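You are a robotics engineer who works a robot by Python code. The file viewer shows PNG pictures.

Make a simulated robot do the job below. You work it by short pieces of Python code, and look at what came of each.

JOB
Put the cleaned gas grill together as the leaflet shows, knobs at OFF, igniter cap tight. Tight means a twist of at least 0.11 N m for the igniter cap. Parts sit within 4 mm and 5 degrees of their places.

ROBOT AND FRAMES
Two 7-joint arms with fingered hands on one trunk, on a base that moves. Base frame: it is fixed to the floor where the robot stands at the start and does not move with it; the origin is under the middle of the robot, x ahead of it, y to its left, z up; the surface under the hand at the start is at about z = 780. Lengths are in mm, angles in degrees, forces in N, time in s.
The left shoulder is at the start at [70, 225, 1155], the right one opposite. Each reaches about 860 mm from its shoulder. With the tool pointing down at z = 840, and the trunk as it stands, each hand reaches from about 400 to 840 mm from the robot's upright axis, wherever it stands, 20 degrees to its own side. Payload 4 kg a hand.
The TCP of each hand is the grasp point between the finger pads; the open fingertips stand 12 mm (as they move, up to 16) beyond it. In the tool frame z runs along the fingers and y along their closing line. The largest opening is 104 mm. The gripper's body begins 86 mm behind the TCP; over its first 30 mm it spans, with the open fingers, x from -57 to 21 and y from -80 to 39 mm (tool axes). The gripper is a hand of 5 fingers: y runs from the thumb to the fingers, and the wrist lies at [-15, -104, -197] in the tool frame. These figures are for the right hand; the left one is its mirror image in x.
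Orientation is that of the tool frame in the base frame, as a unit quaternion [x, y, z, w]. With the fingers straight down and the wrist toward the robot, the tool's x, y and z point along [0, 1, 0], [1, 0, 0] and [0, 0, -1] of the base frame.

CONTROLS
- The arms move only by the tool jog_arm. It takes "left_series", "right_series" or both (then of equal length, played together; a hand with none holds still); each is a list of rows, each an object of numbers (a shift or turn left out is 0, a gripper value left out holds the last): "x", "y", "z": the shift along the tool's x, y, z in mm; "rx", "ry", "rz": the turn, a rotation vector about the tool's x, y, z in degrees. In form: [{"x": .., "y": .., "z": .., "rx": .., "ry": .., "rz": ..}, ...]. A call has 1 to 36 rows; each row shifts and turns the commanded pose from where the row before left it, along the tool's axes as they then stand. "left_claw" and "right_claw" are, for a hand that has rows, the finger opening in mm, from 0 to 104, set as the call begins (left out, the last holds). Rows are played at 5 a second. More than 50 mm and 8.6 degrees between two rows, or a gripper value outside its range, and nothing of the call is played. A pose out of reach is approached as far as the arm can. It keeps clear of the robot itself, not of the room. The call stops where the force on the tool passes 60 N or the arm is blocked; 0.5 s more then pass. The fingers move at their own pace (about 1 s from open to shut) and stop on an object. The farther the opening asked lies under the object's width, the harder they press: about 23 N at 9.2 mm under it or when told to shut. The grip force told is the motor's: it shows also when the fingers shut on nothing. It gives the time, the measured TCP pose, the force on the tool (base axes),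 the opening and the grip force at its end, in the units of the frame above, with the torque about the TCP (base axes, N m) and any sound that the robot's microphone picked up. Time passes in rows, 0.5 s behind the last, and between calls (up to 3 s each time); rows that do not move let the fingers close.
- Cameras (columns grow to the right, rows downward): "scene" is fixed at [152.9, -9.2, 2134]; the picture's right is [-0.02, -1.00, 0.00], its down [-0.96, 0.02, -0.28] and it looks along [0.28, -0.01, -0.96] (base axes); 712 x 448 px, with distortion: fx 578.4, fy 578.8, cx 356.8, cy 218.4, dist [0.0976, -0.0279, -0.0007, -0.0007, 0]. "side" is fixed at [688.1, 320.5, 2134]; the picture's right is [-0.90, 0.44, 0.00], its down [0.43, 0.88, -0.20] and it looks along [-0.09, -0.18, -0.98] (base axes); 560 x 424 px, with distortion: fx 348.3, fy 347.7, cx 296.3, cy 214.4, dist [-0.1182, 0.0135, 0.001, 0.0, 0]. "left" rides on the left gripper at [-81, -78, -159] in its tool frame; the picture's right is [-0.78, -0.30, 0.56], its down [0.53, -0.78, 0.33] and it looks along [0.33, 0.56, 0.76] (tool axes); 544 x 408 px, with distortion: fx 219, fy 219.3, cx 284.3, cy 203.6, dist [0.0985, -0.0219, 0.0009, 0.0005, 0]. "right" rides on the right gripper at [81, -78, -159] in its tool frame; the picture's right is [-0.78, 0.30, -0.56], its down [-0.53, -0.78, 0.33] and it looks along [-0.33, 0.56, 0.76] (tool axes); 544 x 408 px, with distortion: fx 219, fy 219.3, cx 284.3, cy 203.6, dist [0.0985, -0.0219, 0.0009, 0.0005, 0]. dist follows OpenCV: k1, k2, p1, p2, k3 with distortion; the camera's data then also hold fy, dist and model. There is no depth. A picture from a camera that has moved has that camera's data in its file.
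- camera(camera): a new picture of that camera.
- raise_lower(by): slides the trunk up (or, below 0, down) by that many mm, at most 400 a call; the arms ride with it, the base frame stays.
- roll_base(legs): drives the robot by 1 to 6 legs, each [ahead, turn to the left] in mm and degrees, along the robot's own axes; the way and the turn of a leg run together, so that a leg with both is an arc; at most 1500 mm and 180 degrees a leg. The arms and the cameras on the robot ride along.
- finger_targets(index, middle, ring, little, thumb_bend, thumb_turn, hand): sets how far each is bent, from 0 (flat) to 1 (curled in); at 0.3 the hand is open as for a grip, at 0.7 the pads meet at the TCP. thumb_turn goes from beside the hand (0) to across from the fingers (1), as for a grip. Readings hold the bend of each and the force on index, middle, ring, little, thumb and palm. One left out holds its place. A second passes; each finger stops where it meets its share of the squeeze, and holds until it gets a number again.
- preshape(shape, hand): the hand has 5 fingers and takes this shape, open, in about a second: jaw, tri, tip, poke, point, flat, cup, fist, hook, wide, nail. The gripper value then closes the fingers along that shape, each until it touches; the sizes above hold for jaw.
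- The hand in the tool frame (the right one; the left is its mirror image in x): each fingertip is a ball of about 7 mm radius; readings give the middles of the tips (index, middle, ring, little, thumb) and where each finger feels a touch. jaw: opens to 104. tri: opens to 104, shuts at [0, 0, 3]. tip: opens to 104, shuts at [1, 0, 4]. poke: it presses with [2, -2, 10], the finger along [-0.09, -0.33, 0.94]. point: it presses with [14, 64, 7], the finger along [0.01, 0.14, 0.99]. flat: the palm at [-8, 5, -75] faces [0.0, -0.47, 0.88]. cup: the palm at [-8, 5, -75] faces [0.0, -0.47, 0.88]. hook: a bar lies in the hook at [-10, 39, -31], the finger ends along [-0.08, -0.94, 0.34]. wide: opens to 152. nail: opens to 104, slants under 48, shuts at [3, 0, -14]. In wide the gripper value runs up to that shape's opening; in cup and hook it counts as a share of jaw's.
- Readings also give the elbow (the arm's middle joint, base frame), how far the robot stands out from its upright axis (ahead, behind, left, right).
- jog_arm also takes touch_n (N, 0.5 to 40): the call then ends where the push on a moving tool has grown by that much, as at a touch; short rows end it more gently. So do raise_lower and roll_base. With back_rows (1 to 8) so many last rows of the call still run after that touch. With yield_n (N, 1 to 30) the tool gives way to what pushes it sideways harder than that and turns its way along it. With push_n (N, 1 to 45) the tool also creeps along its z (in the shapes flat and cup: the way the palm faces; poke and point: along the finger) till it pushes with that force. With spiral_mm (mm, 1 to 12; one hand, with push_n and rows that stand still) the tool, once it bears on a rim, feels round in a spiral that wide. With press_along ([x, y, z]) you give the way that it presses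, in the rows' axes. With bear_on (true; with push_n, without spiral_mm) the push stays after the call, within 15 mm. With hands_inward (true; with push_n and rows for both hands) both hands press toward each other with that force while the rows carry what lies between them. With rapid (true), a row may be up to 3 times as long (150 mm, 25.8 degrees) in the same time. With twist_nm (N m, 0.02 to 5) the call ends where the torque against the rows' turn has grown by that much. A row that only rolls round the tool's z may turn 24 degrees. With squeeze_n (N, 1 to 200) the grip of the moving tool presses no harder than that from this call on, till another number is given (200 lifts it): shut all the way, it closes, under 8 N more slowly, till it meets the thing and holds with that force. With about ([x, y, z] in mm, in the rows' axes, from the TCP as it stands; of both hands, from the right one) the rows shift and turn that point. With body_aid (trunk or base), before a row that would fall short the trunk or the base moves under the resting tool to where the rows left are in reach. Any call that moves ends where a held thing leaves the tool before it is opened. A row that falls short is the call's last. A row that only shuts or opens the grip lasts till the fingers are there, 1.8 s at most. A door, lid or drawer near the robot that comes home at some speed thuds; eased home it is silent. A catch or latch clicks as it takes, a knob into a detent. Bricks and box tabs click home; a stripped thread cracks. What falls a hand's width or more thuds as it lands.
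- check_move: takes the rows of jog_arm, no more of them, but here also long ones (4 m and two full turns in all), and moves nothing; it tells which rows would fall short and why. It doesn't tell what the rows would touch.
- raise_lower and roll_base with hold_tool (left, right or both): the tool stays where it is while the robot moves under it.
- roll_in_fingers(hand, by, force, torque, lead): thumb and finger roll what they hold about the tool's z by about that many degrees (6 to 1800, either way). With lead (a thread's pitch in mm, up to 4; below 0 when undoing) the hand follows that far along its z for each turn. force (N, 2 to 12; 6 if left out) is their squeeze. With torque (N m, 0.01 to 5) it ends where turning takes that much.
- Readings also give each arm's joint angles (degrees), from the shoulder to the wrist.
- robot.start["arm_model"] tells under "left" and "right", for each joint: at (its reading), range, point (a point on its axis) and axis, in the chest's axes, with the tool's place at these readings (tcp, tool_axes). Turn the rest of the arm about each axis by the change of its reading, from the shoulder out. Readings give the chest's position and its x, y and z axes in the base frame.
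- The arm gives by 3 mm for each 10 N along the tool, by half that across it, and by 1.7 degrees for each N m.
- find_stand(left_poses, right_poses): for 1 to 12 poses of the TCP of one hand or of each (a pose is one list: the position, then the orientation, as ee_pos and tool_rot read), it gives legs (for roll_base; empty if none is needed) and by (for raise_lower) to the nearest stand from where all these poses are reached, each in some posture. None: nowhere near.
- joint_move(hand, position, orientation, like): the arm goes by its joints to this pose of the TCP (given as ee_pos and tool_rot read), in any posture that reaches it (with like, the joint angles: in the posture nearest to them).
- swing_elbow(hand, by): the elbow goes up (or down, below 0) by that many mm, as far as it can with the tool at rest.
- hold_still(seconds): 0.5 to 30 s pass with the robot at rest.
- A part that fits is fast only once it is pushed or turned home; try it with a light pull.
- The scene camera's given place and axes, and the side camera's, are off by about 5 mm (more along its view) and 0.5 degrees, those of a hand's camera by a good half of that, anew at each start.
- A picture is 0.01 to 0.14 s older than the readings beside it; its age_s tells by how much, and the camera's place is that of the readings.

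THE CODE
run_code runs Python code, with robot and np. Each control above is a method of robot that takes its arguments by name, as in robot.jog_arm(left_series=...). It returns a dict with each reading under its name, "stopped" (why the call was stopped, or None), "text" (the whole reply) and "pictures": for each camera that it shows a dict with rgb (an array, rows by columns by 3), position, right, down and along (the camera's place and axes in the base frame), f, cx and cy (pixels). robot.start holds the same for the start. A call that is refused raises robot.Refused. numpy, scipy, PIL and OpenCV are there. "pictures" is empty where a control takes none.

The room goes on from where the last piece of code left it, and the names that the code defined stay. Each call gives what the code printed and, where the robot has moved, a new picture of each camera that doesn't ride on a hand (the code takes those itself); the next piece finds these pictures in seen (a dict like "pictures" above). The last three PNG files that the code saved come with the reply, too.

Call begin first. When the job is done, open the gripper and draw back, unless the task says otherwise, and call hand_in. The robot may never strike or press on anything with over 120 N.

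Request:
begin()

```text
The code runs in /workdir/runs/start0.
t: 0.0
left_ee_pos: [547.1, 144.5, 1187.8]
left_tool_rot: [0.707, 0.707, 0.0, -0.001]
left_ft_force: [-0.3, 0.0, -0.1]
left_wrist_torque: [0.0, -0.02, -0.01]
left_finger_gap: 103.5
left_grip_force: 0.0
left_shape: jaw
left_bend: [0.3, 0.3, 0.3, 0.3, 0.3, 0.97]
left_finger forces: [0.0, 0.0, 0.0, 0.0, 0.0, 0.1]
left_fingertips: [[-5.5, 58.8, 3.1], [10.9, 58.6, 3.3], [28.9, 60.5, -0.2], [42.8, 57.5, -18.5], [0.2, -58.9, 1.5]]
left_joint angles: [90.7, 29.3, -46.8, 100.0, 60.3, -115.2, 51.9]
left_elbow: [364.2, 374.1, 1170.2]
right_ee_pos: [502.8, -300.8, 1096.5]
right_tool_rot: [0.707, 0.707, -0.001, 0.0]
right_ft_force: [0.3, -0.6, -1.3]
right_wrist_torque: [0.02, -0.02, 0.03]
right_finger_gap: 103.5
right_grip_force: 0.1
right_shape: jaw
right_bend: [0.3, 0.3, 0.3, 0.3, 0.3, 0.97]
right_finger forces: [0.0, 0.0, 0.0, 0.0, 0.1, 0.0]
right_fingertips: [[5.4, 58.5, 2.8], [-10.9, 58.5, 4.7], [-28.0, 59.0, -0.6], [-42.6, 56.6, -18.6], [-0.3, -59.1, 2.0]]
right_joint angles: [-14.6, 128.9, 21.7, 116.9, 97.7, -48.2, 48.6]
right_elbow: [144.4, -476.9, 1352.7]
trunk travel left (down, up): [-650.0, 290.0]
robot x, y, heading: [0.8, -0.3, -0.0]
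stands out: [623.0, 270.0, 452.0, 559.0]
chest position: [-0.5, -0.0, 1154.2]
chest axes: [[1.0, 0.0, -0.0002], [0.0, 1.0, 0.0001], [0.0002, -0.0001, 1.0]]
at 0 s; pictures: scene, side
```

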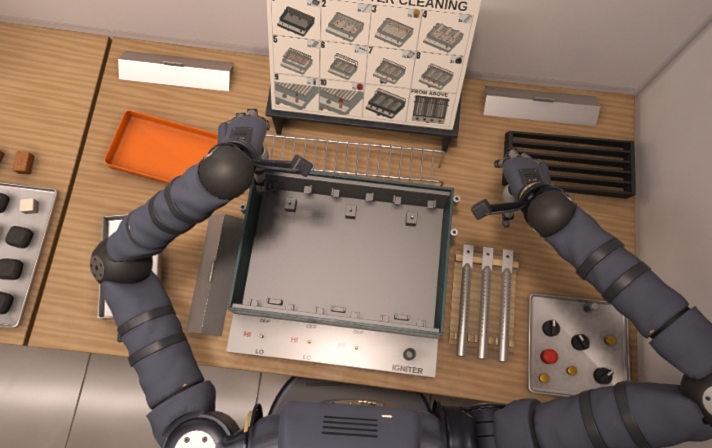

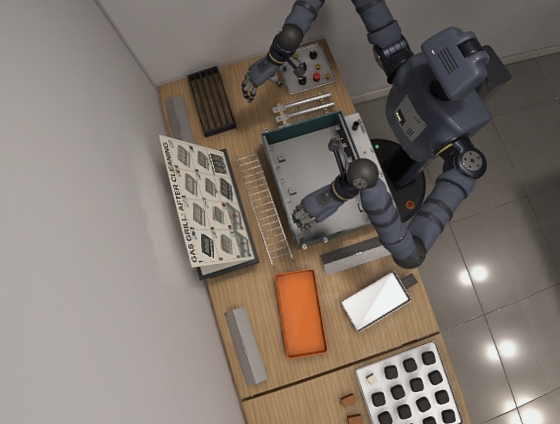

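```python
from PIL import Image
import cv2, json, os
print(os.getcwd())
print(robot.start.keys())
print(robot.start['arm_model'])
def save(name, rgb, s=1, crop=None):
    im = Image.fromarray(np.asarray(rgb).astype(np.uint8))
    if crop: im = im.crop(crop)
    if s!=1: im = im.resize((int(im.width*s), int(im.height*s)), Image.LANCZOS)
    im.save(name)
r = robot.camera(camera='left'); print(r.keys()); pl = r['pictures']['left']; print({k:v for k,v in pl.items() if k!='rgb'})
r = robot.camera(camera='right'); pr = r['pictures']['right']
sc = robot.start['pictures']['scene']
save('a.png', pl['rgb'],2); save('b.png', pr['rgb'],2); save('c.png', sc['rgb'],5,(255,0,495,140))
```

```text
/workdir/runs/start0
dict_keys(['stopped', 'text', 't', 'left_ee_pos', 'left_tool_rot', 'left_ft_force', 'left_wrist_torque', 'left_finger_gap', 'left_grip_force', 'left_shape', 'left_bend', 'left_finger forces', 'left_fingertips', 'left_joint angles', 'left_elbow', 'right_ee_pos', 'right_tool_rot', 'right_ft_force', 'right_wrist_torque', 'right_finger_gap', 'right_grip_force', 'right_shape', 'right_bend', 'right_finger forces', 'right_fingertips', 'right_joint angles', 'right_elbow', 'trunk travel left (down, up)', 'robot x, y, heading', 'stands out', 'chest position', 'chest axes', 'pictures', 'arm_model'])
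{'left': {'at': [90.71, 29.26, -46.84, 100.05, 60.26, -115.17, 51.86], 'range': [[-66.0, 170.0], [-23.0, 147.0], [-147.0, 147.0], [2.0, 144.0], [-164.0, 164.0], [-115.0, 115.0], [-172.0, 172.0]], 'point': [[69.8, 155.1, 0.1], [69.8, 225.1, 0.1], [156.2, 273.5, 1.2], [364.6, 373.6, 17.5], [401.9, 310.4, 87.2], [442.0, 160.4, 229.7], [475.1, 160.4, 185.7]], 'axis': [[0.0, -1.0, 0.0001], [-0.0127, 0.0001, 0.9999], [-0.8723, -0.4888, -0.011], [0.3435, -0.5968, -0.7251], [-0.1903, 0.7118, -0.6761], [-0.6281, -0.6176, -0.4734], [-0.602, 0.0001, 0.7985]], 'slides': [False, False, False, False, False, False, False], 'tcp': [546.5, 145.4, 32.4], 'tool_axes': [[0.0, 1.0, -0.0001], [1.0, 0.0, 0.0002], [0.0002, -0.0001, -1.0]]}, 'right': {'at': [-14.62, 128.89, 21.72, 116.89, 97.68, -48.19, 48.56], 'range': [[-66.0, 170.0], [-23.0, 147.0], [-147.0, 147.0], [2.0, 144.0], [-164.0, 164.0], [-115.0, 115.0], [-172.0, 172.0]], 'point': [[69.8, -154.9, 0.1], [69.8, -224.9, 0.1], [85.5, -302.0, 60.2], [141.5, -477.1, 201.5], [232.0, -433.4, 189.4], [399.5, -315.6, 139.8], [432.6, -315.5, 95.9]], 'axis': [[0.0, -1.0, 0.0001], [-0.9677, 0.0, 0.2523], [0.1584, -0.7784, 0.6075], [-0.1757, 0.5832, 0.7931], [0.795, 0.5592, -0.2352], [0.5989, -0.6618, 0.4508], [0.6019, 0.0007, -0.7986]], 'slides': [False, False, False, False, False, False, False], 'tcp': [504.0, -300.4, -57.4], 'tool_axes': [[-0.0004, 1.0, 0.0006], [1.0, 0.0004, 0.0001], [0.0001, 0.0006, -1.0]]}}
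dict_keys(['stopped', 'text', 'taken', 'pictures'])
{'position': array([ 469.6,   63.7, 1346.1]), 'right': array([-0.2966, -0.775 , -0.5581]), 'down': array([-0.7768,  0.5357, -0.3312]), 'along': array([ 0.5556,  0.3352, -0.7609]), 'f': 219.0, 'cx': 284.3, 'cy': 203.6, 'fy': 219.3, 'dist': array([ 0.0985, -0.0219,  0.0009,  0.0005,  0.    ]), 'model': 'radial', 'age_s': 0.034}
at 0 s; pictures: a.png, b.png, c.png
```

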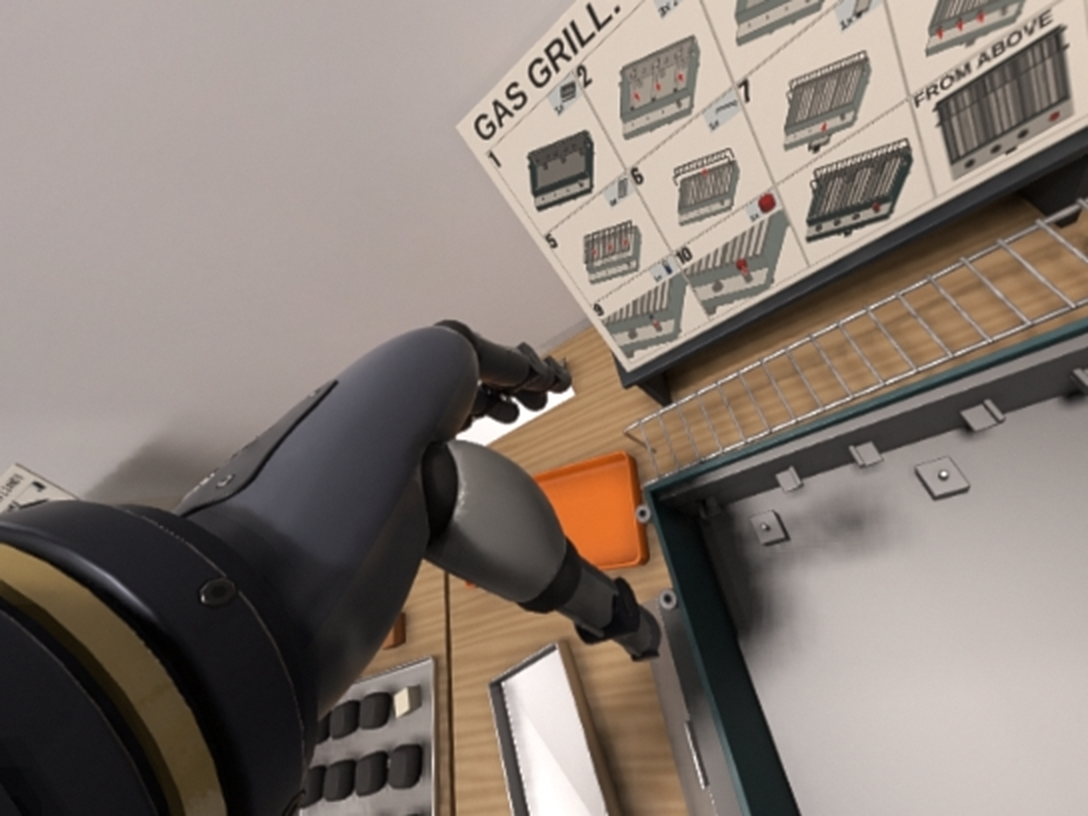

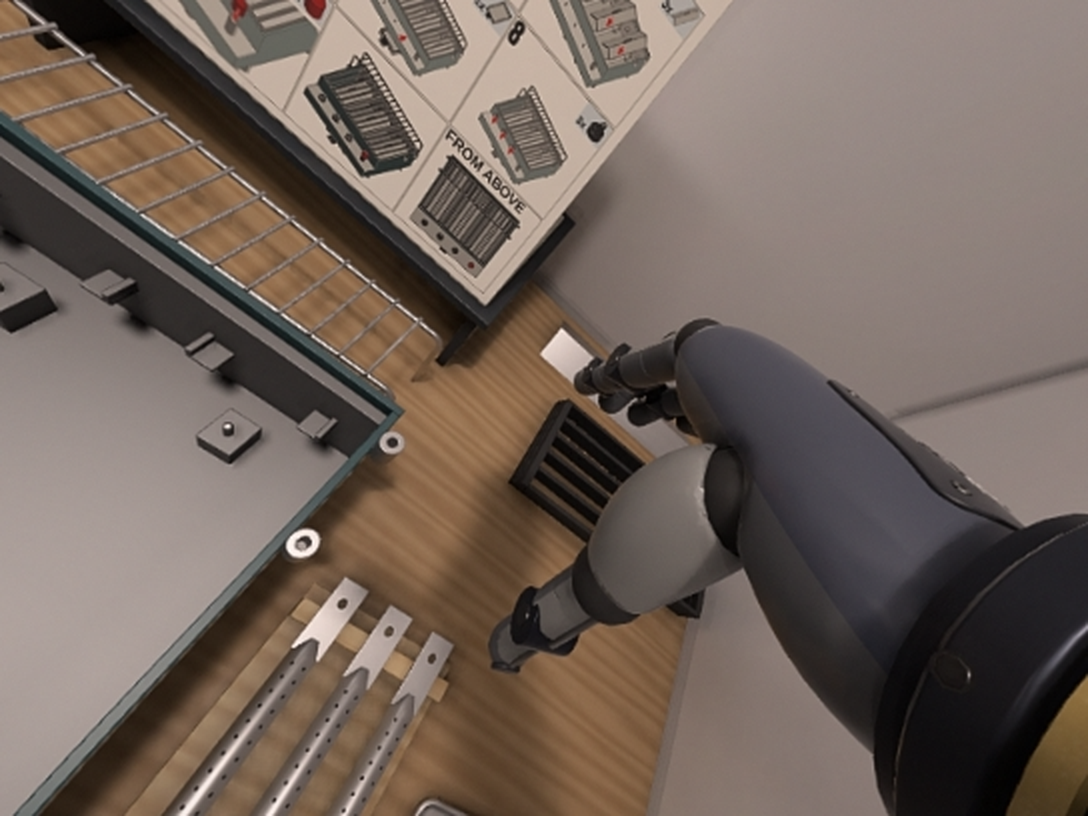

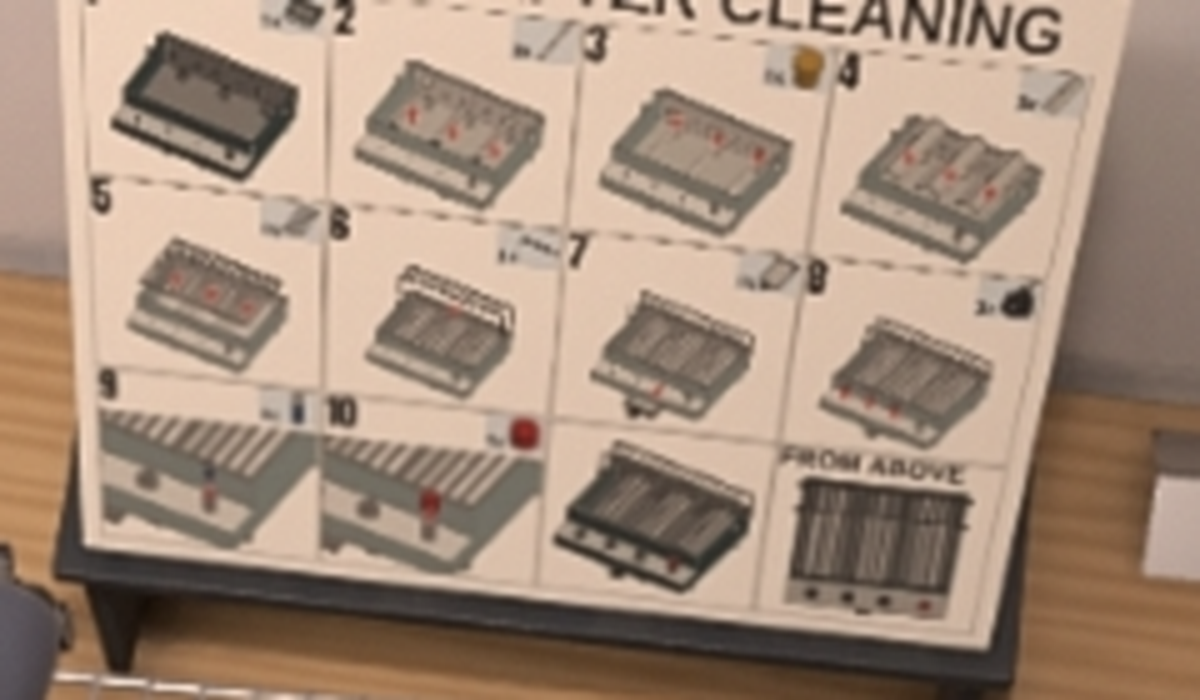

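```python
from scipy.spatial.transform import Rotation as Rot
import time
np.set_printoptions(precision=2, suppress=True, linewidth=160)
S = dict(robot.start)
def upd(r):
    for k,v in r.items():
        if k!='pictures': S[k]=v
    return r
def pose(h): return np.array(S[h+'_ee_pos'],float), Rot.from_quat(S[h+'_tool_rot'])
def K_of(p): return np.array([[p['f'],0,p['cx']],[0,p.get('fy',p['f']),p['cy']],[0,0,1.]])
def Rcam(p):
    M=np.array([p['right'],p['down'],p['along']],float).T
    U,_,Vt=np.linalg.svd(M); return U@Vt
def ray(p,u,v):
    n=cv2.undistortPointsIter(np.array([[[u,v]]],float),K_of(p),np.array(p['dist'],float),None,None,(cv2.TERM_CRITERIA_COUNT|cv2.TERM_CRITERIA_EPS,50,1e-9))[0,0]
    d=Rcam(p)@np.array([n[0],n[1],1.]); return np.array(p['position'],float), d/np.linalg.norm(d)
def onz(p,u,v,z):
    o,d=ray(p,u,v); return o+d*(z-o[2])/d[2]
def proj(p,X):
    X=np.atleast_2d(np.array(X,float)); Xc=(X-np.array(p['position']))@Rcam(p)
    uv,_=cv2.projectPoints(Xc,np.zeros(3),np.zeros(3),K_of(p),np.array(p['dist'],float)); return uv[:,0,:]
def tri(*obs):
    A=np.zeros((3,3));b=np.zeros(3);rs=[]
    for p,u,v in obs:
        o,d=ray(p,u,v);M=np.eye(3)-np.outer(d,d);A+=M;b+=M@o;rs.append((o,M))
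    X=np.linalg.solve(A,b); return X,[round(float(np.linalg.norm(M@(X-o))),1) for o,M in rs]
def cam(c): return robot.camera(camera=c)['pictures'][c]
sc0=robot.start['pictures']['scene']; sd0=robot.start['pictures']['side']
print({k:v for k,v in sc0.items() if k!='rgb'}); print({k:v for k,v in sd0.items() if k!='rgb'})
def gridsave(name,p,crop,s,step=10):
    from PIL import ImageDraw
    im=Image.fromarray(np.asarray(p['rgb']).astype(np.uint8)).crop(crop)
    im=im.resize((int(im.width*s),int(im.height*s)),Image.BICUBIC)
    d=ImageDraw.Draw(im)
    for u in range((crop[0]//step+1)*step,crop[2],step):
        x=(u-crop[0]+.5)*s; d.line([(x,0),(x,8)],fill=(0,255,0)); 
        if (u//step)%2==0: d.text((x+2,8),str(u),fill=(0,255,0))
    for v in range((crop[1]//step+1)*step,crop[3],step):
        y=(v-crop[1]+.5)*s; d.line([(0,y),(8,y)],fill=(0,255,0)); 
        if (v//step)%2==0: d.text((10,y-4),str(v),fill=(0,255,0))
    im.save(name)
gridsave('a.png',sc0,(200,120,480,390),4)
gridsave('b.png',sc0,(430,70,660,410),3.5)
gridsave('c.png',sd0,(150,30,450,400),3.2)
```

```text
{'position': array([ 152.9,   -9.2, 2134. ]), 'right': array([-0.02, -1.  ,  0.  ]), 'down': array([-0.96,  0.02, -0.28]), 'along': array([ 0.28, -0.01, -0.96]), 'f': 578.4, 'cx': 356.8, 'cy': 218.4, 'fy': 578.8, 'dist': array([ 0.1 , -0.03, -0.  , -0.  ,  0.  ]), 'model': 'radial', 'age_s': 0.101}
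{'position': array([ 688.1,  320.5, 2134. ]), 'right': array([-0.9 ,  0.44,  0.  ]), 'down': array([ 0.43,  0.88, -0.2 ]), 'along': array([-0.09, -0.18, -0.98]), 'f': 348.3, 'cx': 296.3, 'cy': 214.4, 'fy': 347.7, 'dist': array([-0.12,  0.01,  0.  ,  0.  ,  0.  ]), 'model': 'radial', 'age_s': 0.074}
at 0 s; pictures: a.png, b.png, c.png
```

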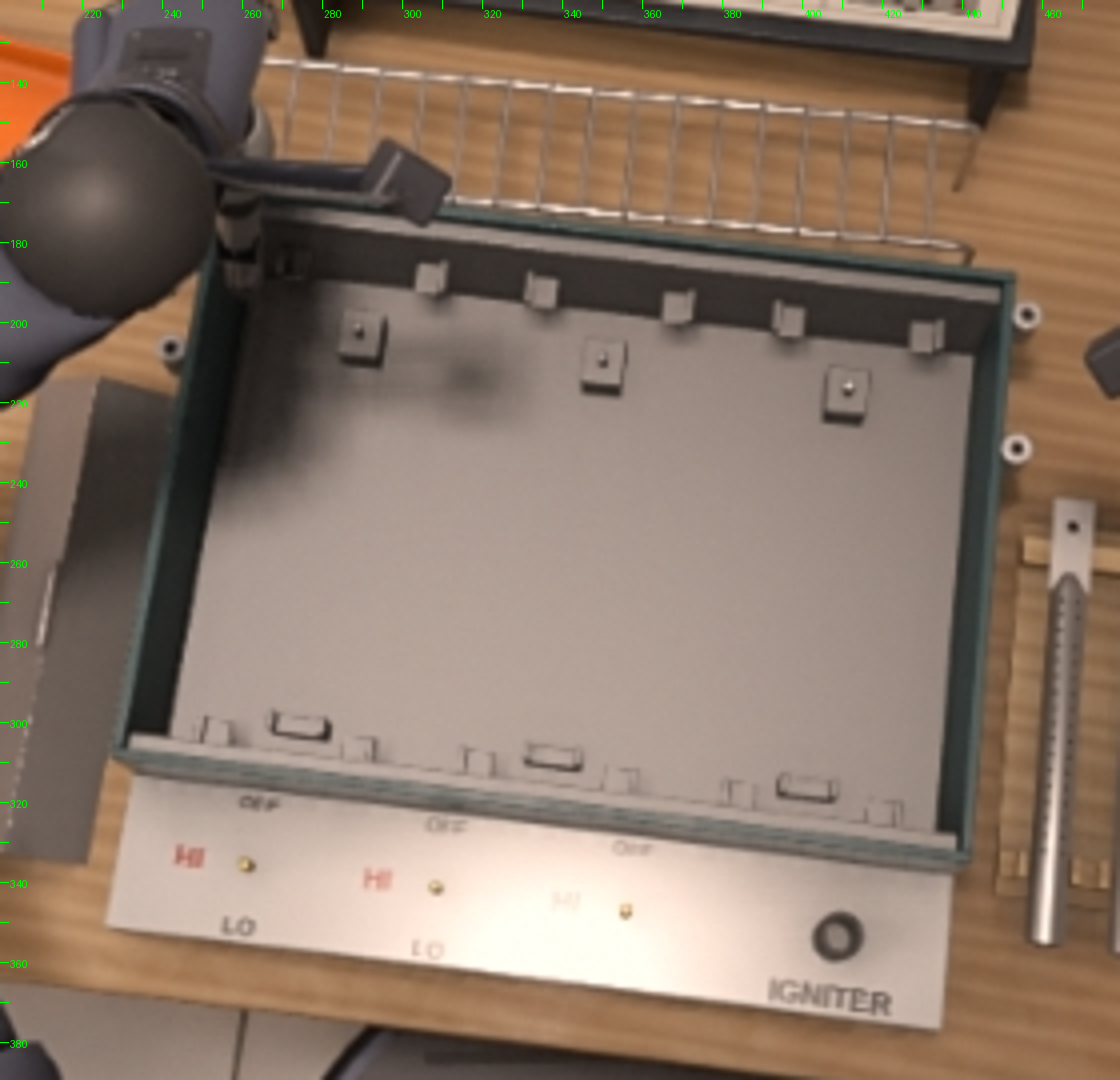

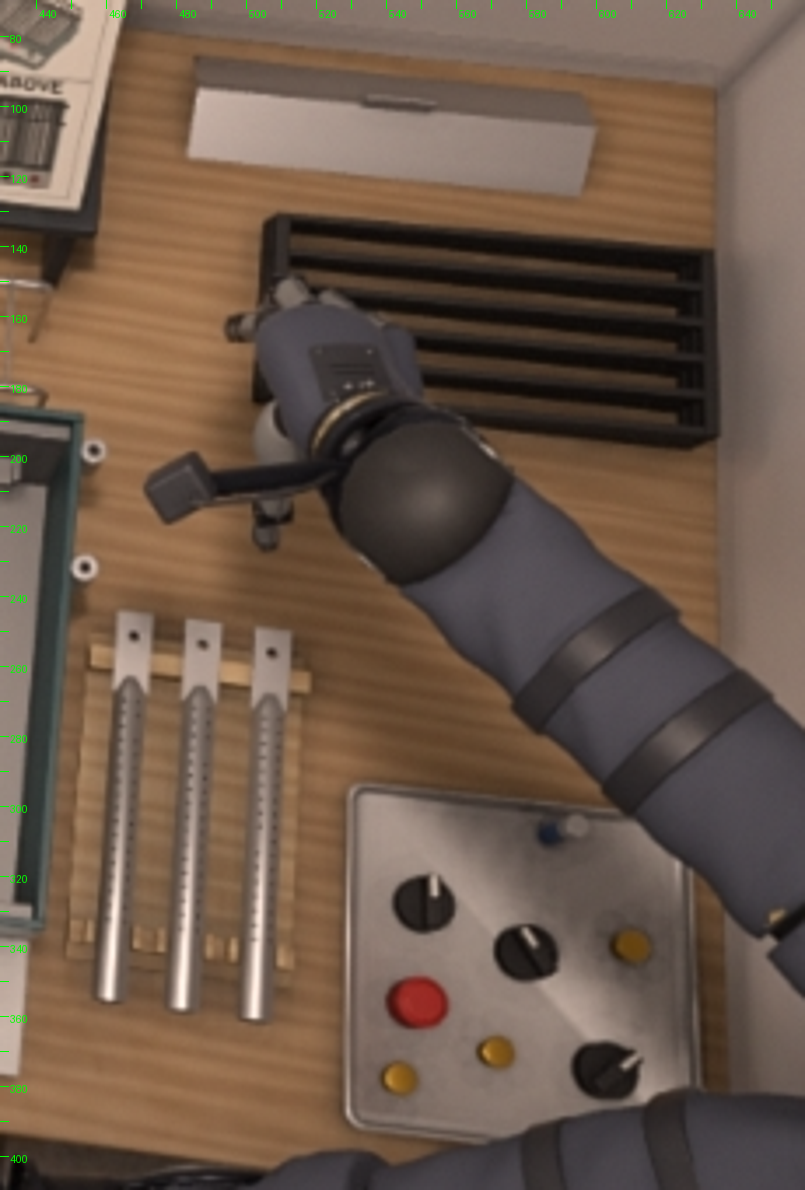

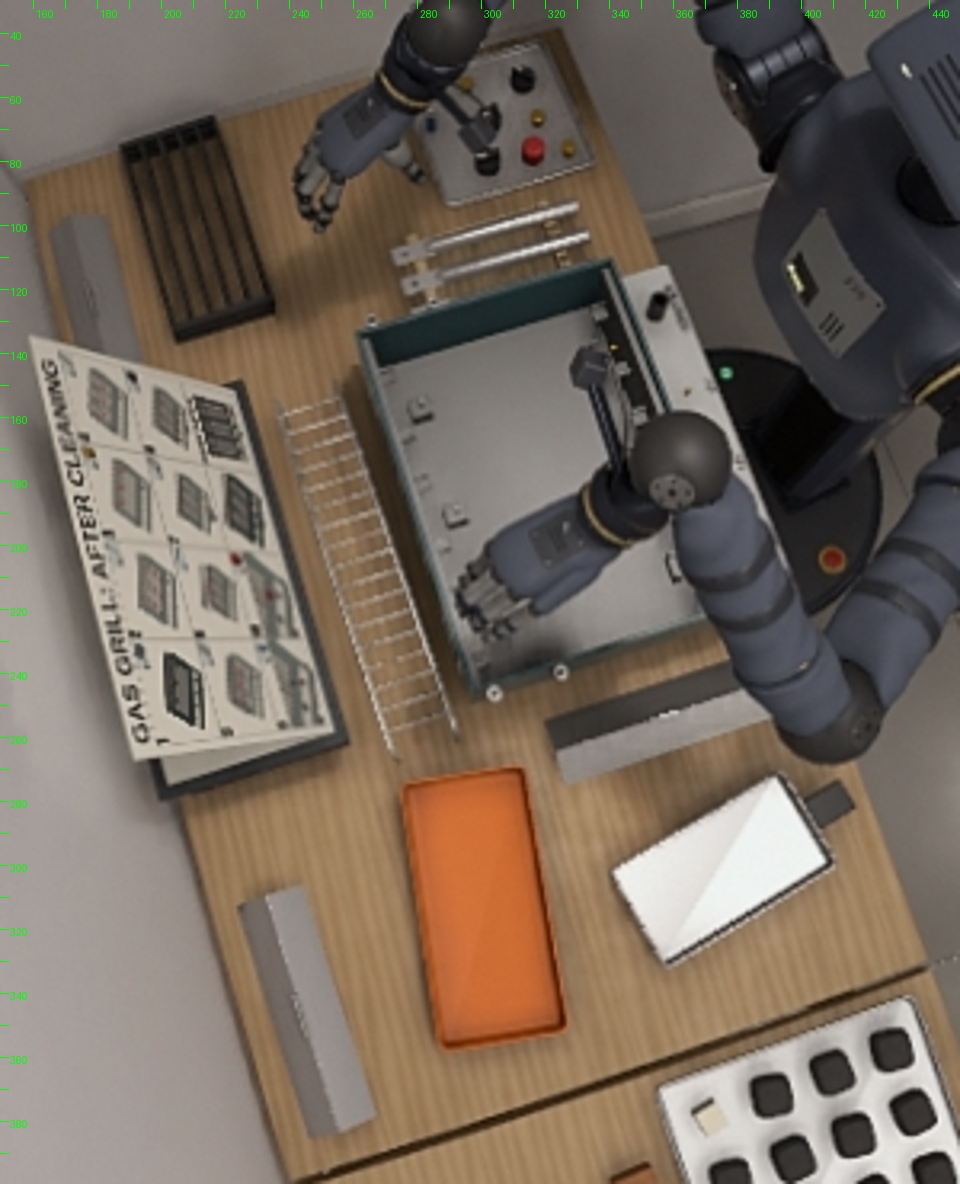

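```python
def T(n,a,b):
    X,e=tri((sc0,*a),(sd0,*b)); print(n,X,e); return X
T('box back right',(452.5,187.5),(261.5,133.5))
T('box front right',(441.5,334.5),(340.5,110.5))
T('socket L front',(241.5,206),(325,239))
T('stud R',(411,216.5),(280.5,156.5))
T('stud M',(349.5,209.5),(291.5,189.5))
T('igniter',(408.5,353.5),(355.5,123))
T('panel FR',(434.5,376),(358,112.5))
T('cap',(548.5,355.5),(316.5,75.5))
T('leaf BR',(451.5,128.5),(224.5,173))
T('leaf BL',(272,109.5),(254.5,257))
T('easel BR',(456.5,136),(226,148.5))
T('easel BL',(266,116),(258.5,261))
T('grate TL',(505,130.5),(204.5,136))
T('grate TR',(633.5,141.5),(187.5,74))
T('burner hole',(467.2,251),(278.5,118))
for uv in [(636,93),(0,365),(440,393),(110,36)]: print(uv,onz(sc0,*uv,780))
print(onz(sd0,159,134,1150), onz(sd0,192,266,1150))
```

```text
box back right [ 561.11 -226.5   957.31] [3.0, 3.0]
box front right [ 253.57 -185.18  950.22] [4.6, 4.6]
socket L front [528.49 222.62 962.36] [4.0, 4.0]
stud R [ 524.93 -145.2   870.18] [4.9, 4.9]
stud M [544.21  -6.06 873.13] [5.6, 5.6]
igniter [ 219.79 -120.09  933.81] [6.2, 6.2]
panel FR [ 175.03 -172.58  894.61] [3.9, 3.9]
cap [ 217.24 -437.29  813.16] [6.2, 6.2]
leaf BR [ 763.62 -242.21  781.96] [24.0, 24.0]
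leaf BL [772.16 168.26 921.44] [3.8, 3.8]
easel BR [ 702.01 -252.65  909.16] [3.0, 3.0]
easel BL [766.64 184.82 900.52] [4.1, 4.1]
grate TL [ 762.3  -395.54  800.47] [3.6, 3.6]
grate TR [ 718.26 -696.99  814.76] [5.6, 5.6]
burner hole [ 453.05 -280.89  870.28] [22.5, 22.5]
(636, 93) [ 861.16 -734.3   780.  ]
(0, 365) [228.99 772.62 780.  ]
(440, 393) [ 138.69 -193.86  780.  ]
(110, 36) [1056.53  614.56  780.  ]
[ 870.87 -282.86 1150.  ] [ 929.44  140.55 1150.  ]
at 0 s; pictures: none, as the robot has not moved
```

```python
print(tri((pl,228.5,63.5),(sd0,192,266.5)))
print(tri((pl,314,185.5),(sd0,254.5,257),(sc0,272,109.5)))
print(tri((pr,243,152),(sc0,451.5,128.5)))
DOWN=Rot.from_matrix(np.array([[0,1,0],[1,0,0],[0,0,-1.]]).T)
def Rz(a): return Rot.from_euler('z',a,degrees=True)
def Ry(a): return Rot.from_euler('y',a,degrees=True)
def Rx(a): return Rot.from_euler('x',a,degrees=True)
def mkrows(p0,R0,way,step=40,astep=7.5):
    rows=[];p,R=np.array(p0,float),R0
    for p1,R1 in way:
        p1=np.array(p1,float)
        if R1 is None: R1=R
        rv=(R.inv()*R1).as_rotvec()
        n=max(1,int(np.ceil(max(np.linalg.norm(p1-p)/step,np.degrees(np.linalg.norm(rv))/astep))))
        dp=(p1-p)/n; Rc=R
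        for i in range(n):
            d=Rc.inv().apply(dp); a=np.degrees(rv/n)
            rows.append(dict(x=float(d[0]),y=float(d[1]),z=float(d[2]),rx=float(a[0]),ry=float(a[1]),rz=float(a[2])))
            Rc=Rc*Rot.from_rotvec(rv/n)
        p,R=p1,R1
    return rows
def st(h):
    p,R=pose(h)
    print(f"{h} t={S['t']} p={p} q={np.round(R.as_quat(),3)} F={S[h+'_ft_force']} T={S[h+'_wrist_torque']} gap={S[h+'_finger_gap']} gf={S[h+'_grip_force']} ff={S[h+'_finger forces']} elb={S[h+'_elbow']} J={S[h+'_joint angles']} stop={S.get('stopped')}")
def jog(h,rows,claw=None,**kw):
    a={h+'_series':rows}
    if claw is not None: a[h+'_claw']=float(claw)
    return upd(robot.jog_arm(**a,**kw))
def chk(h,way,step=40):
    p,R=pose(h); rows=mkrows(p,R,way,step=step)
    if len(rows)>36: rows=mkrows(p,R,way,step=150,astep=25)
    r=robot.check_move(**{h+'_series':rows}); return r['text']
def go(h,p1,R1=None,claw=None,step=40,astep=7.5,v=True,**kw):
    return path(h,[(p1,R1)],claw,step,astep,v,**kw)
def path(h,way,claw=None,step=40,astep=7.5,v=True,**kw):
    p,R=pose(h); rows=mkrows(p,R,way,step,astep)
    for i in range(0,len(rows),36):
        r=jog(h,rows[i:i+36],claw,**kw)
        if r['stopped']: break
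    if v:
        st(h); e=np.array(way[-1][0])-pose(h)[0]
        if np.linalg.norm(e)>2.5: print('   err',e)
    return r
CAMP={'left':np.array([-81,-78,-159.]),'right':np.array([81,-78,-159.])}
CAMR={}
for h,p in (('left',pl),('right',pr)):
    P,R=pose(h); CAMR[h]=R.inv()*Rot.from_matrix(Rcam(p)); CAMP[h]=R.inv().apply(p['position']-P); print(CAMP[h],CAMR[h].as_matrix().T)
def campose(h,c,target,down):
    z=np.array(target,float)-c; z/=np.linalg.norm(z); y=np.array(down,float); y-=z*(y@z); y/=np.linalg.norm(y); x=np.cross(y,z)
    R=Rot.from_matrix(np.array([x,y,z]).T)*CAMR[h].inv(); return np.array(c)-R.apply(CAMP[h]),R
print(robot.check_move(right_series=[{'z':-20}])['text'])
```

```text
(array([ 924.58,  145.11, 1173.25]), [1.0, 1.0])
(array([773.52, 166.14, 919.38]), [4.5, 1.6, 6.1])
(array([ 716.94, -243.53,  917.95]), [5.4, 5.4])
[ -80.58  -77.72 -158.3 ] [[-0.78 -0.3   0.56]
 [ 0.54 -0.78  0.33]
 [ 0.33  0.56  0.76]]
[  79.17  -76.13 -160.3 ] [[-0.78  0.3  -0.56]
 [-0.53 -0.78  0.33]
 [-0.33  0.56  0.76]]
every row is in reach
right fingertips at the last pose, as now bent (base frame): [[562.0, -295.0, 1114.0], [563.0, -312.0, 1113.0], [563.0, -329.0, 1117.0], [561.0, -344.0, 1136.0], [445.0, -301.0, 1115.0]]
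at 0 s; pictures: scene, side
```

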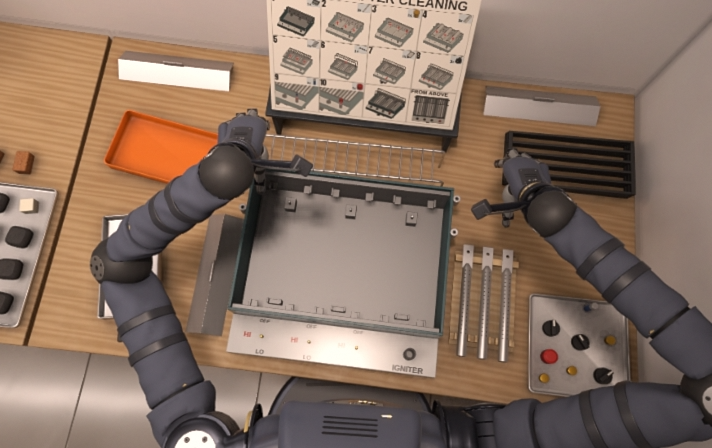

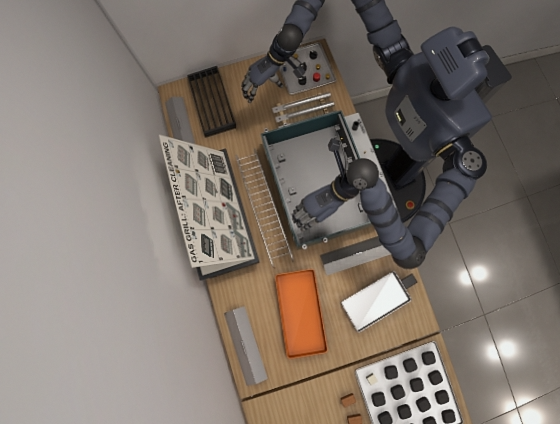

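```python
LBL=np.array([773,166,919.]);LTL=np.array([925,145,1173.]);LBR=np.array([717,-243,918.])
lh=(LBR-LBL)/np.linalg.norm(LBR-LBL); lu=(LTL-LBL); lu-=lh*(lu@lh); lu/=np.linalg.norm(lu); ln=np.cross(lh,lu); print(lh,lu,ln)
RL=Rot.from_matrix(np.array([-lh,lu,-ln]).T)
def leafpose(a,s,d=35): return LBL+lh*a+lu*s+ln*d
upd(robot.preshape(shape='fist',hand='left'))
way=[(np.array([640,130,1200.]),RL),(leafpose(-10,240),RL)]
print(chk('left',way))
```

```text
[-0.14 -0.99 -0.  ] [ 0.51 -0.07  0.86] [-0.85  0.11  0.52]
every row is in reach
left fingertips at the last pose, as now bent (base frame): [[818.0, 164.0, 1165.0], [818.0, 179.0, 1164.0], [816.0, 196.0, 1163.0], [816.0, 209.0, 1165.0], [859.0, 144.0, 1169.0]]
at 2 s; pictures: scene, side
```

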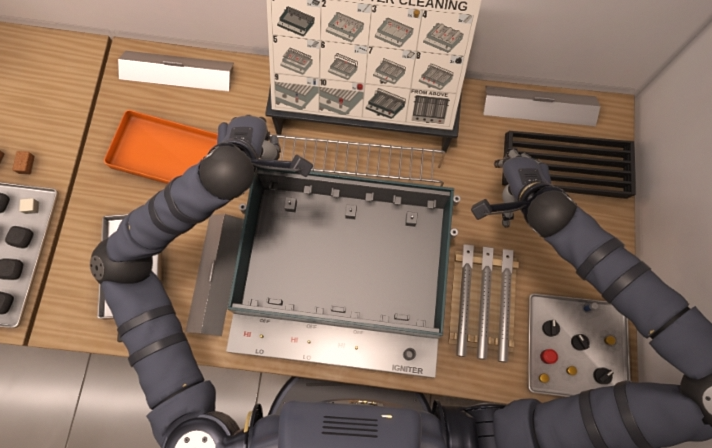

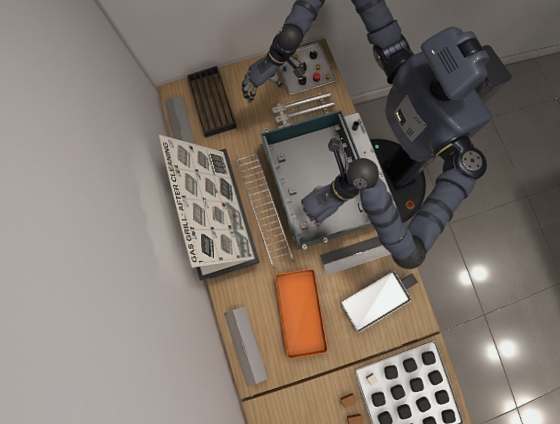

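```python
def rect(p,O,ex,ey,rng,res,interp=cv2.INTER_CUBIC):
    a=np.arange(rng[0],rng[1],res); b=np.arange(rng[3],rng[2],-res)
    A,B=np.meshgrid(a,b); X=np.array(O)+A[...,None]*np.array(ex)+B[...,None]*np.array(ey)
    Xc=(X.reshape(-1,3)-np.array(p['position']))@Rcam(p)
    x=Xc[:,0]/Xc[:,2];y=Xc[:,1]/Xc[:,2];r2=x*x+y*y;k1,k2,p1,p2,k3=p['dist']
    f=1+k1*r2+k2*r2*r2+k3*r2**3
    u=(x*f+2*p1*x*y+p2*(r2+2*x*x))*p['f']+p['cx']; v=(y*f+p1*(r2+2*y*y)+2*p2*x*y)*p.get('fy',p['f'])+p['cy']
    bad=(Xc[:,2]<=0)|(r2>3.5); u[bad]=-10
    return cv2.remap(np.asarray(p['rgb']).astype(np.uint8),u.reshape(A.shape).astype(np.float32),v.reshape(A.shape).astype(np.float32),interp)
r=path('left',[(np.array([640,130,1200.]),RL),(leafpose(-20,240),RL)])
L1=cam('left'); save('a.png',L1['rgb'],2); save('b.png',rect(L1,LBL,lh,lu,(-20,240,100,310),0.22))
```

```text
left t=5.7 p=[ 870.4  172.  1143.6] q=[0.66 0.57 0.32 0.37] F=[0.4, 0.0, -0.1] T=[0.02, -0.01, -0.02] gap=0.1 gf=0.0 ff=[0.0, 0.0, 0.1, 0.0, 0.0, 0.0] elb=[373.5, 338.3, 1085.0] J=[74.9, 22.7, -55.4, 57.3, -3.2, -20.6, 61.6] stop=None
at 6 s; pictures: scene, side, a.png, b.png
```

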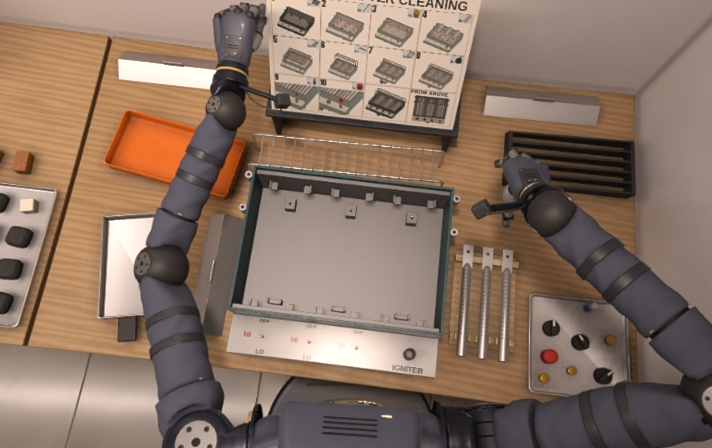

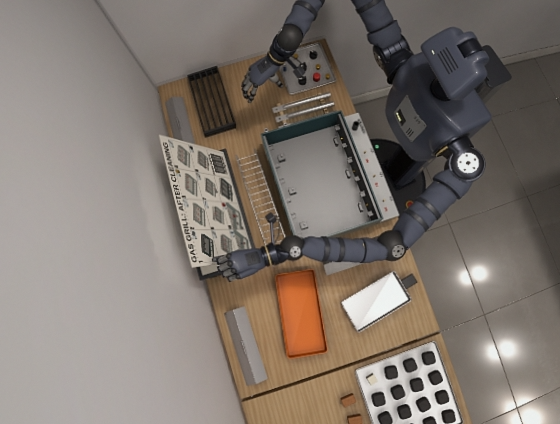

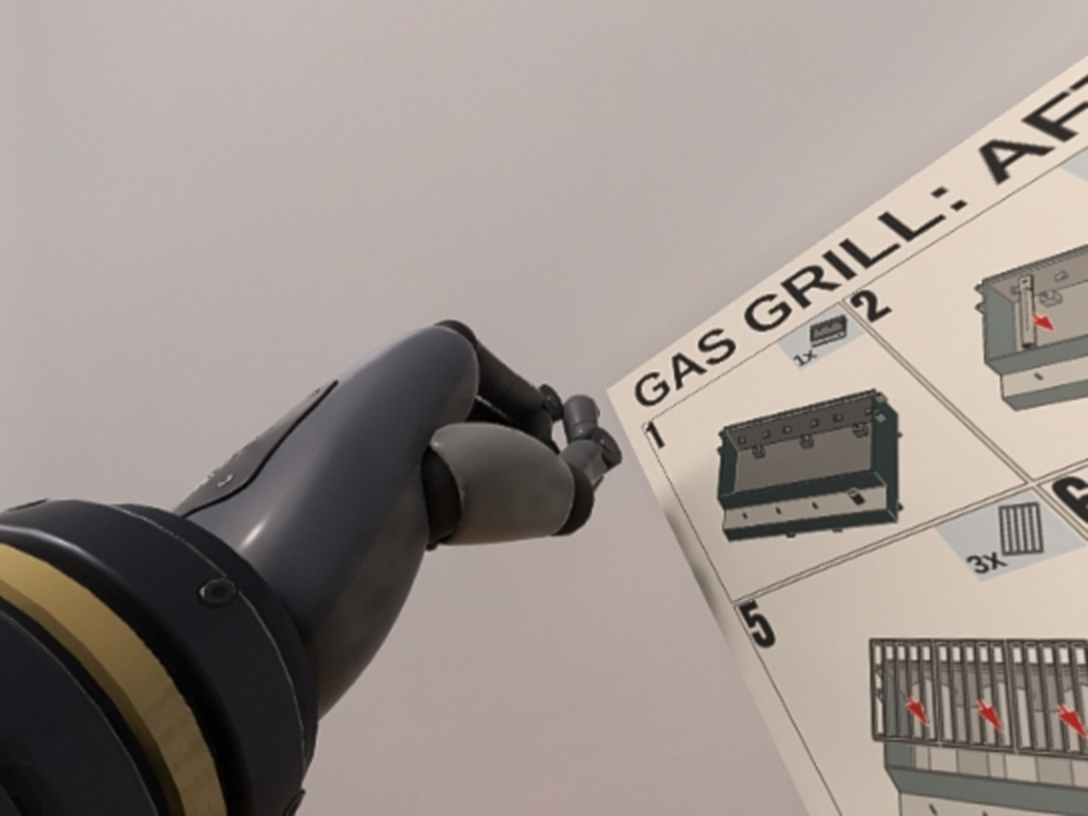

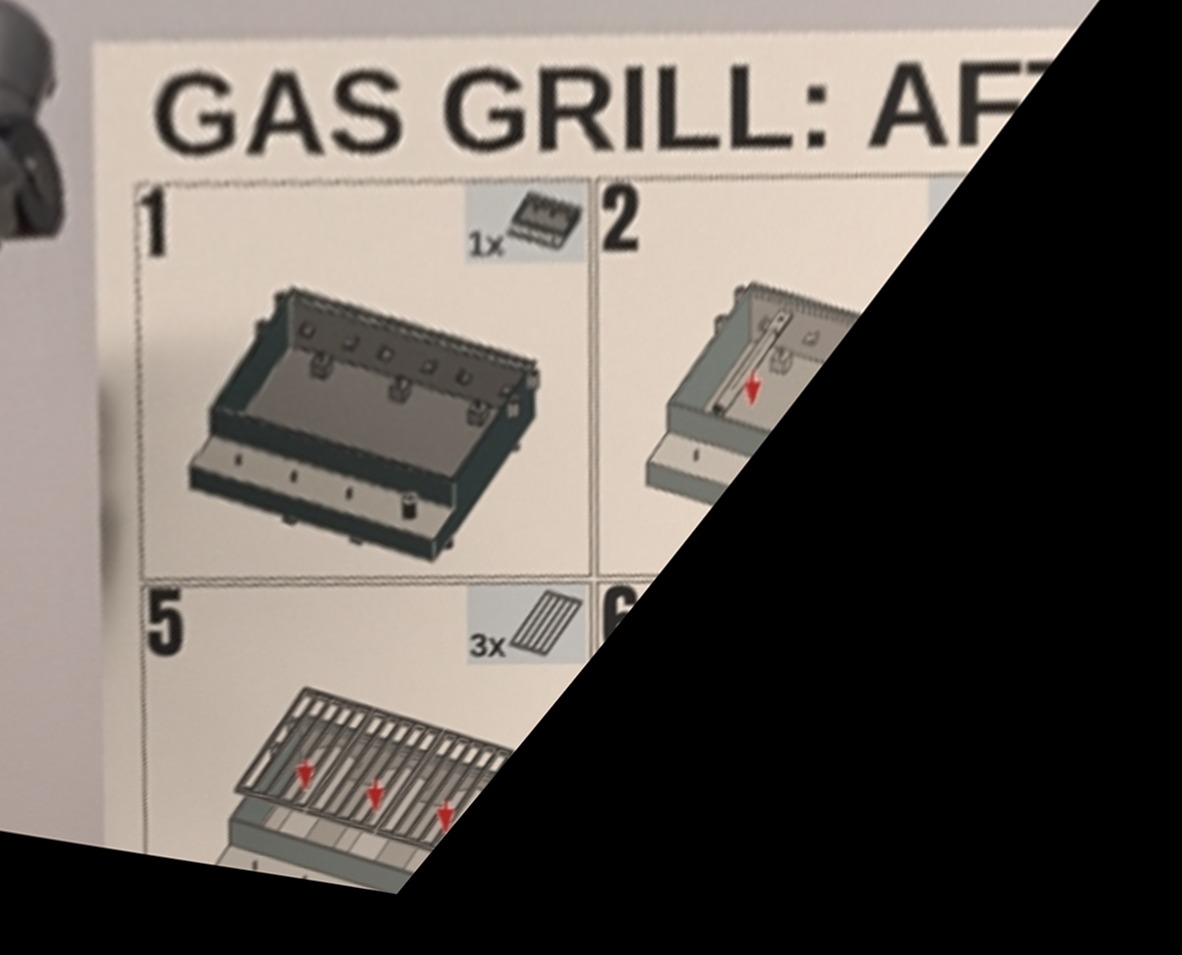

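```python
LS=[]
for i,a in enumerate((90,190,290)):
    print(chk('left',[(leafpose(a,260),RL)])[:100])
    go('left',leafpose(a,260),RL)
    p=cam('left'); LS.append(p); save('abc'[i]+'.png',rect(p,LBL,lh,lu,(a,a+150,140,280),0.15))
```

```text
every row is in reach
left fingertips at the last pose, as now bent (base frame): [[810.0, 65.0, 118
left t=6.9 p=[ 864.7   61.7 1157. ] q=[0.66 0.57 0.32 0.37] F=[-1.2, -0.4, -0.7] T=[0.02, -0.01, -0.01] gap=0.1 gf=0.0 ff=[0.0, 0.0, 0.0, 0.1, 0.0, 0.0] elb=[393.2, 264.8, 1086.2] J=[76.4, 9.7, -53.9, 54.3, -11.4, -29.3, 63.6] stop=None
every row is in reach
left fingertips at the last pose, as now bent (base frame): [[796.0, -34.0, 11
left t=8.7 p=[ 851.5  -37.2 1162.8] q=[0.66 0.57 0.32 0.37] F=[1.0, -0.8, -1.3] T=[0.0, 0.0, 0.0] gap=0.1 gf=0.1 ff=[0.1, 0.0, 0.0, 0.0, 0.1, 0.0] elb=[395.6, 196.7, 1101.2] J=[78.6, -2.5, -55.9, 46.8, -20.0, -34.1, 70.4] stop=None
   err [-0.84  0.21 -3.62]
every row is in reach
left fingertips at the last pose, as now bent (base frame): [[782.0, -133.0, 1
left t=9.9 p=[ 835.4 -134.7 1154.5] q=[0.66 0.57 0.32 0.37] F=[0.3, -0.7, -0.8] T=[0.02, -0.01, 0.03] gap=0.1 gf=0.0 ff=[0.0, 0.0, 0.0, 0.1, 0.1, 0.0] elb=[377.3, 106.7, 1144.5] J=[86.3, -17.3, -72.3, 27.7, -20.8, -35.6, 88.7] stop=None
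   err [ 1.7  -1.37  4.44]
at 10 s; pictures: scene, side, a.png, b.png, c.png
```

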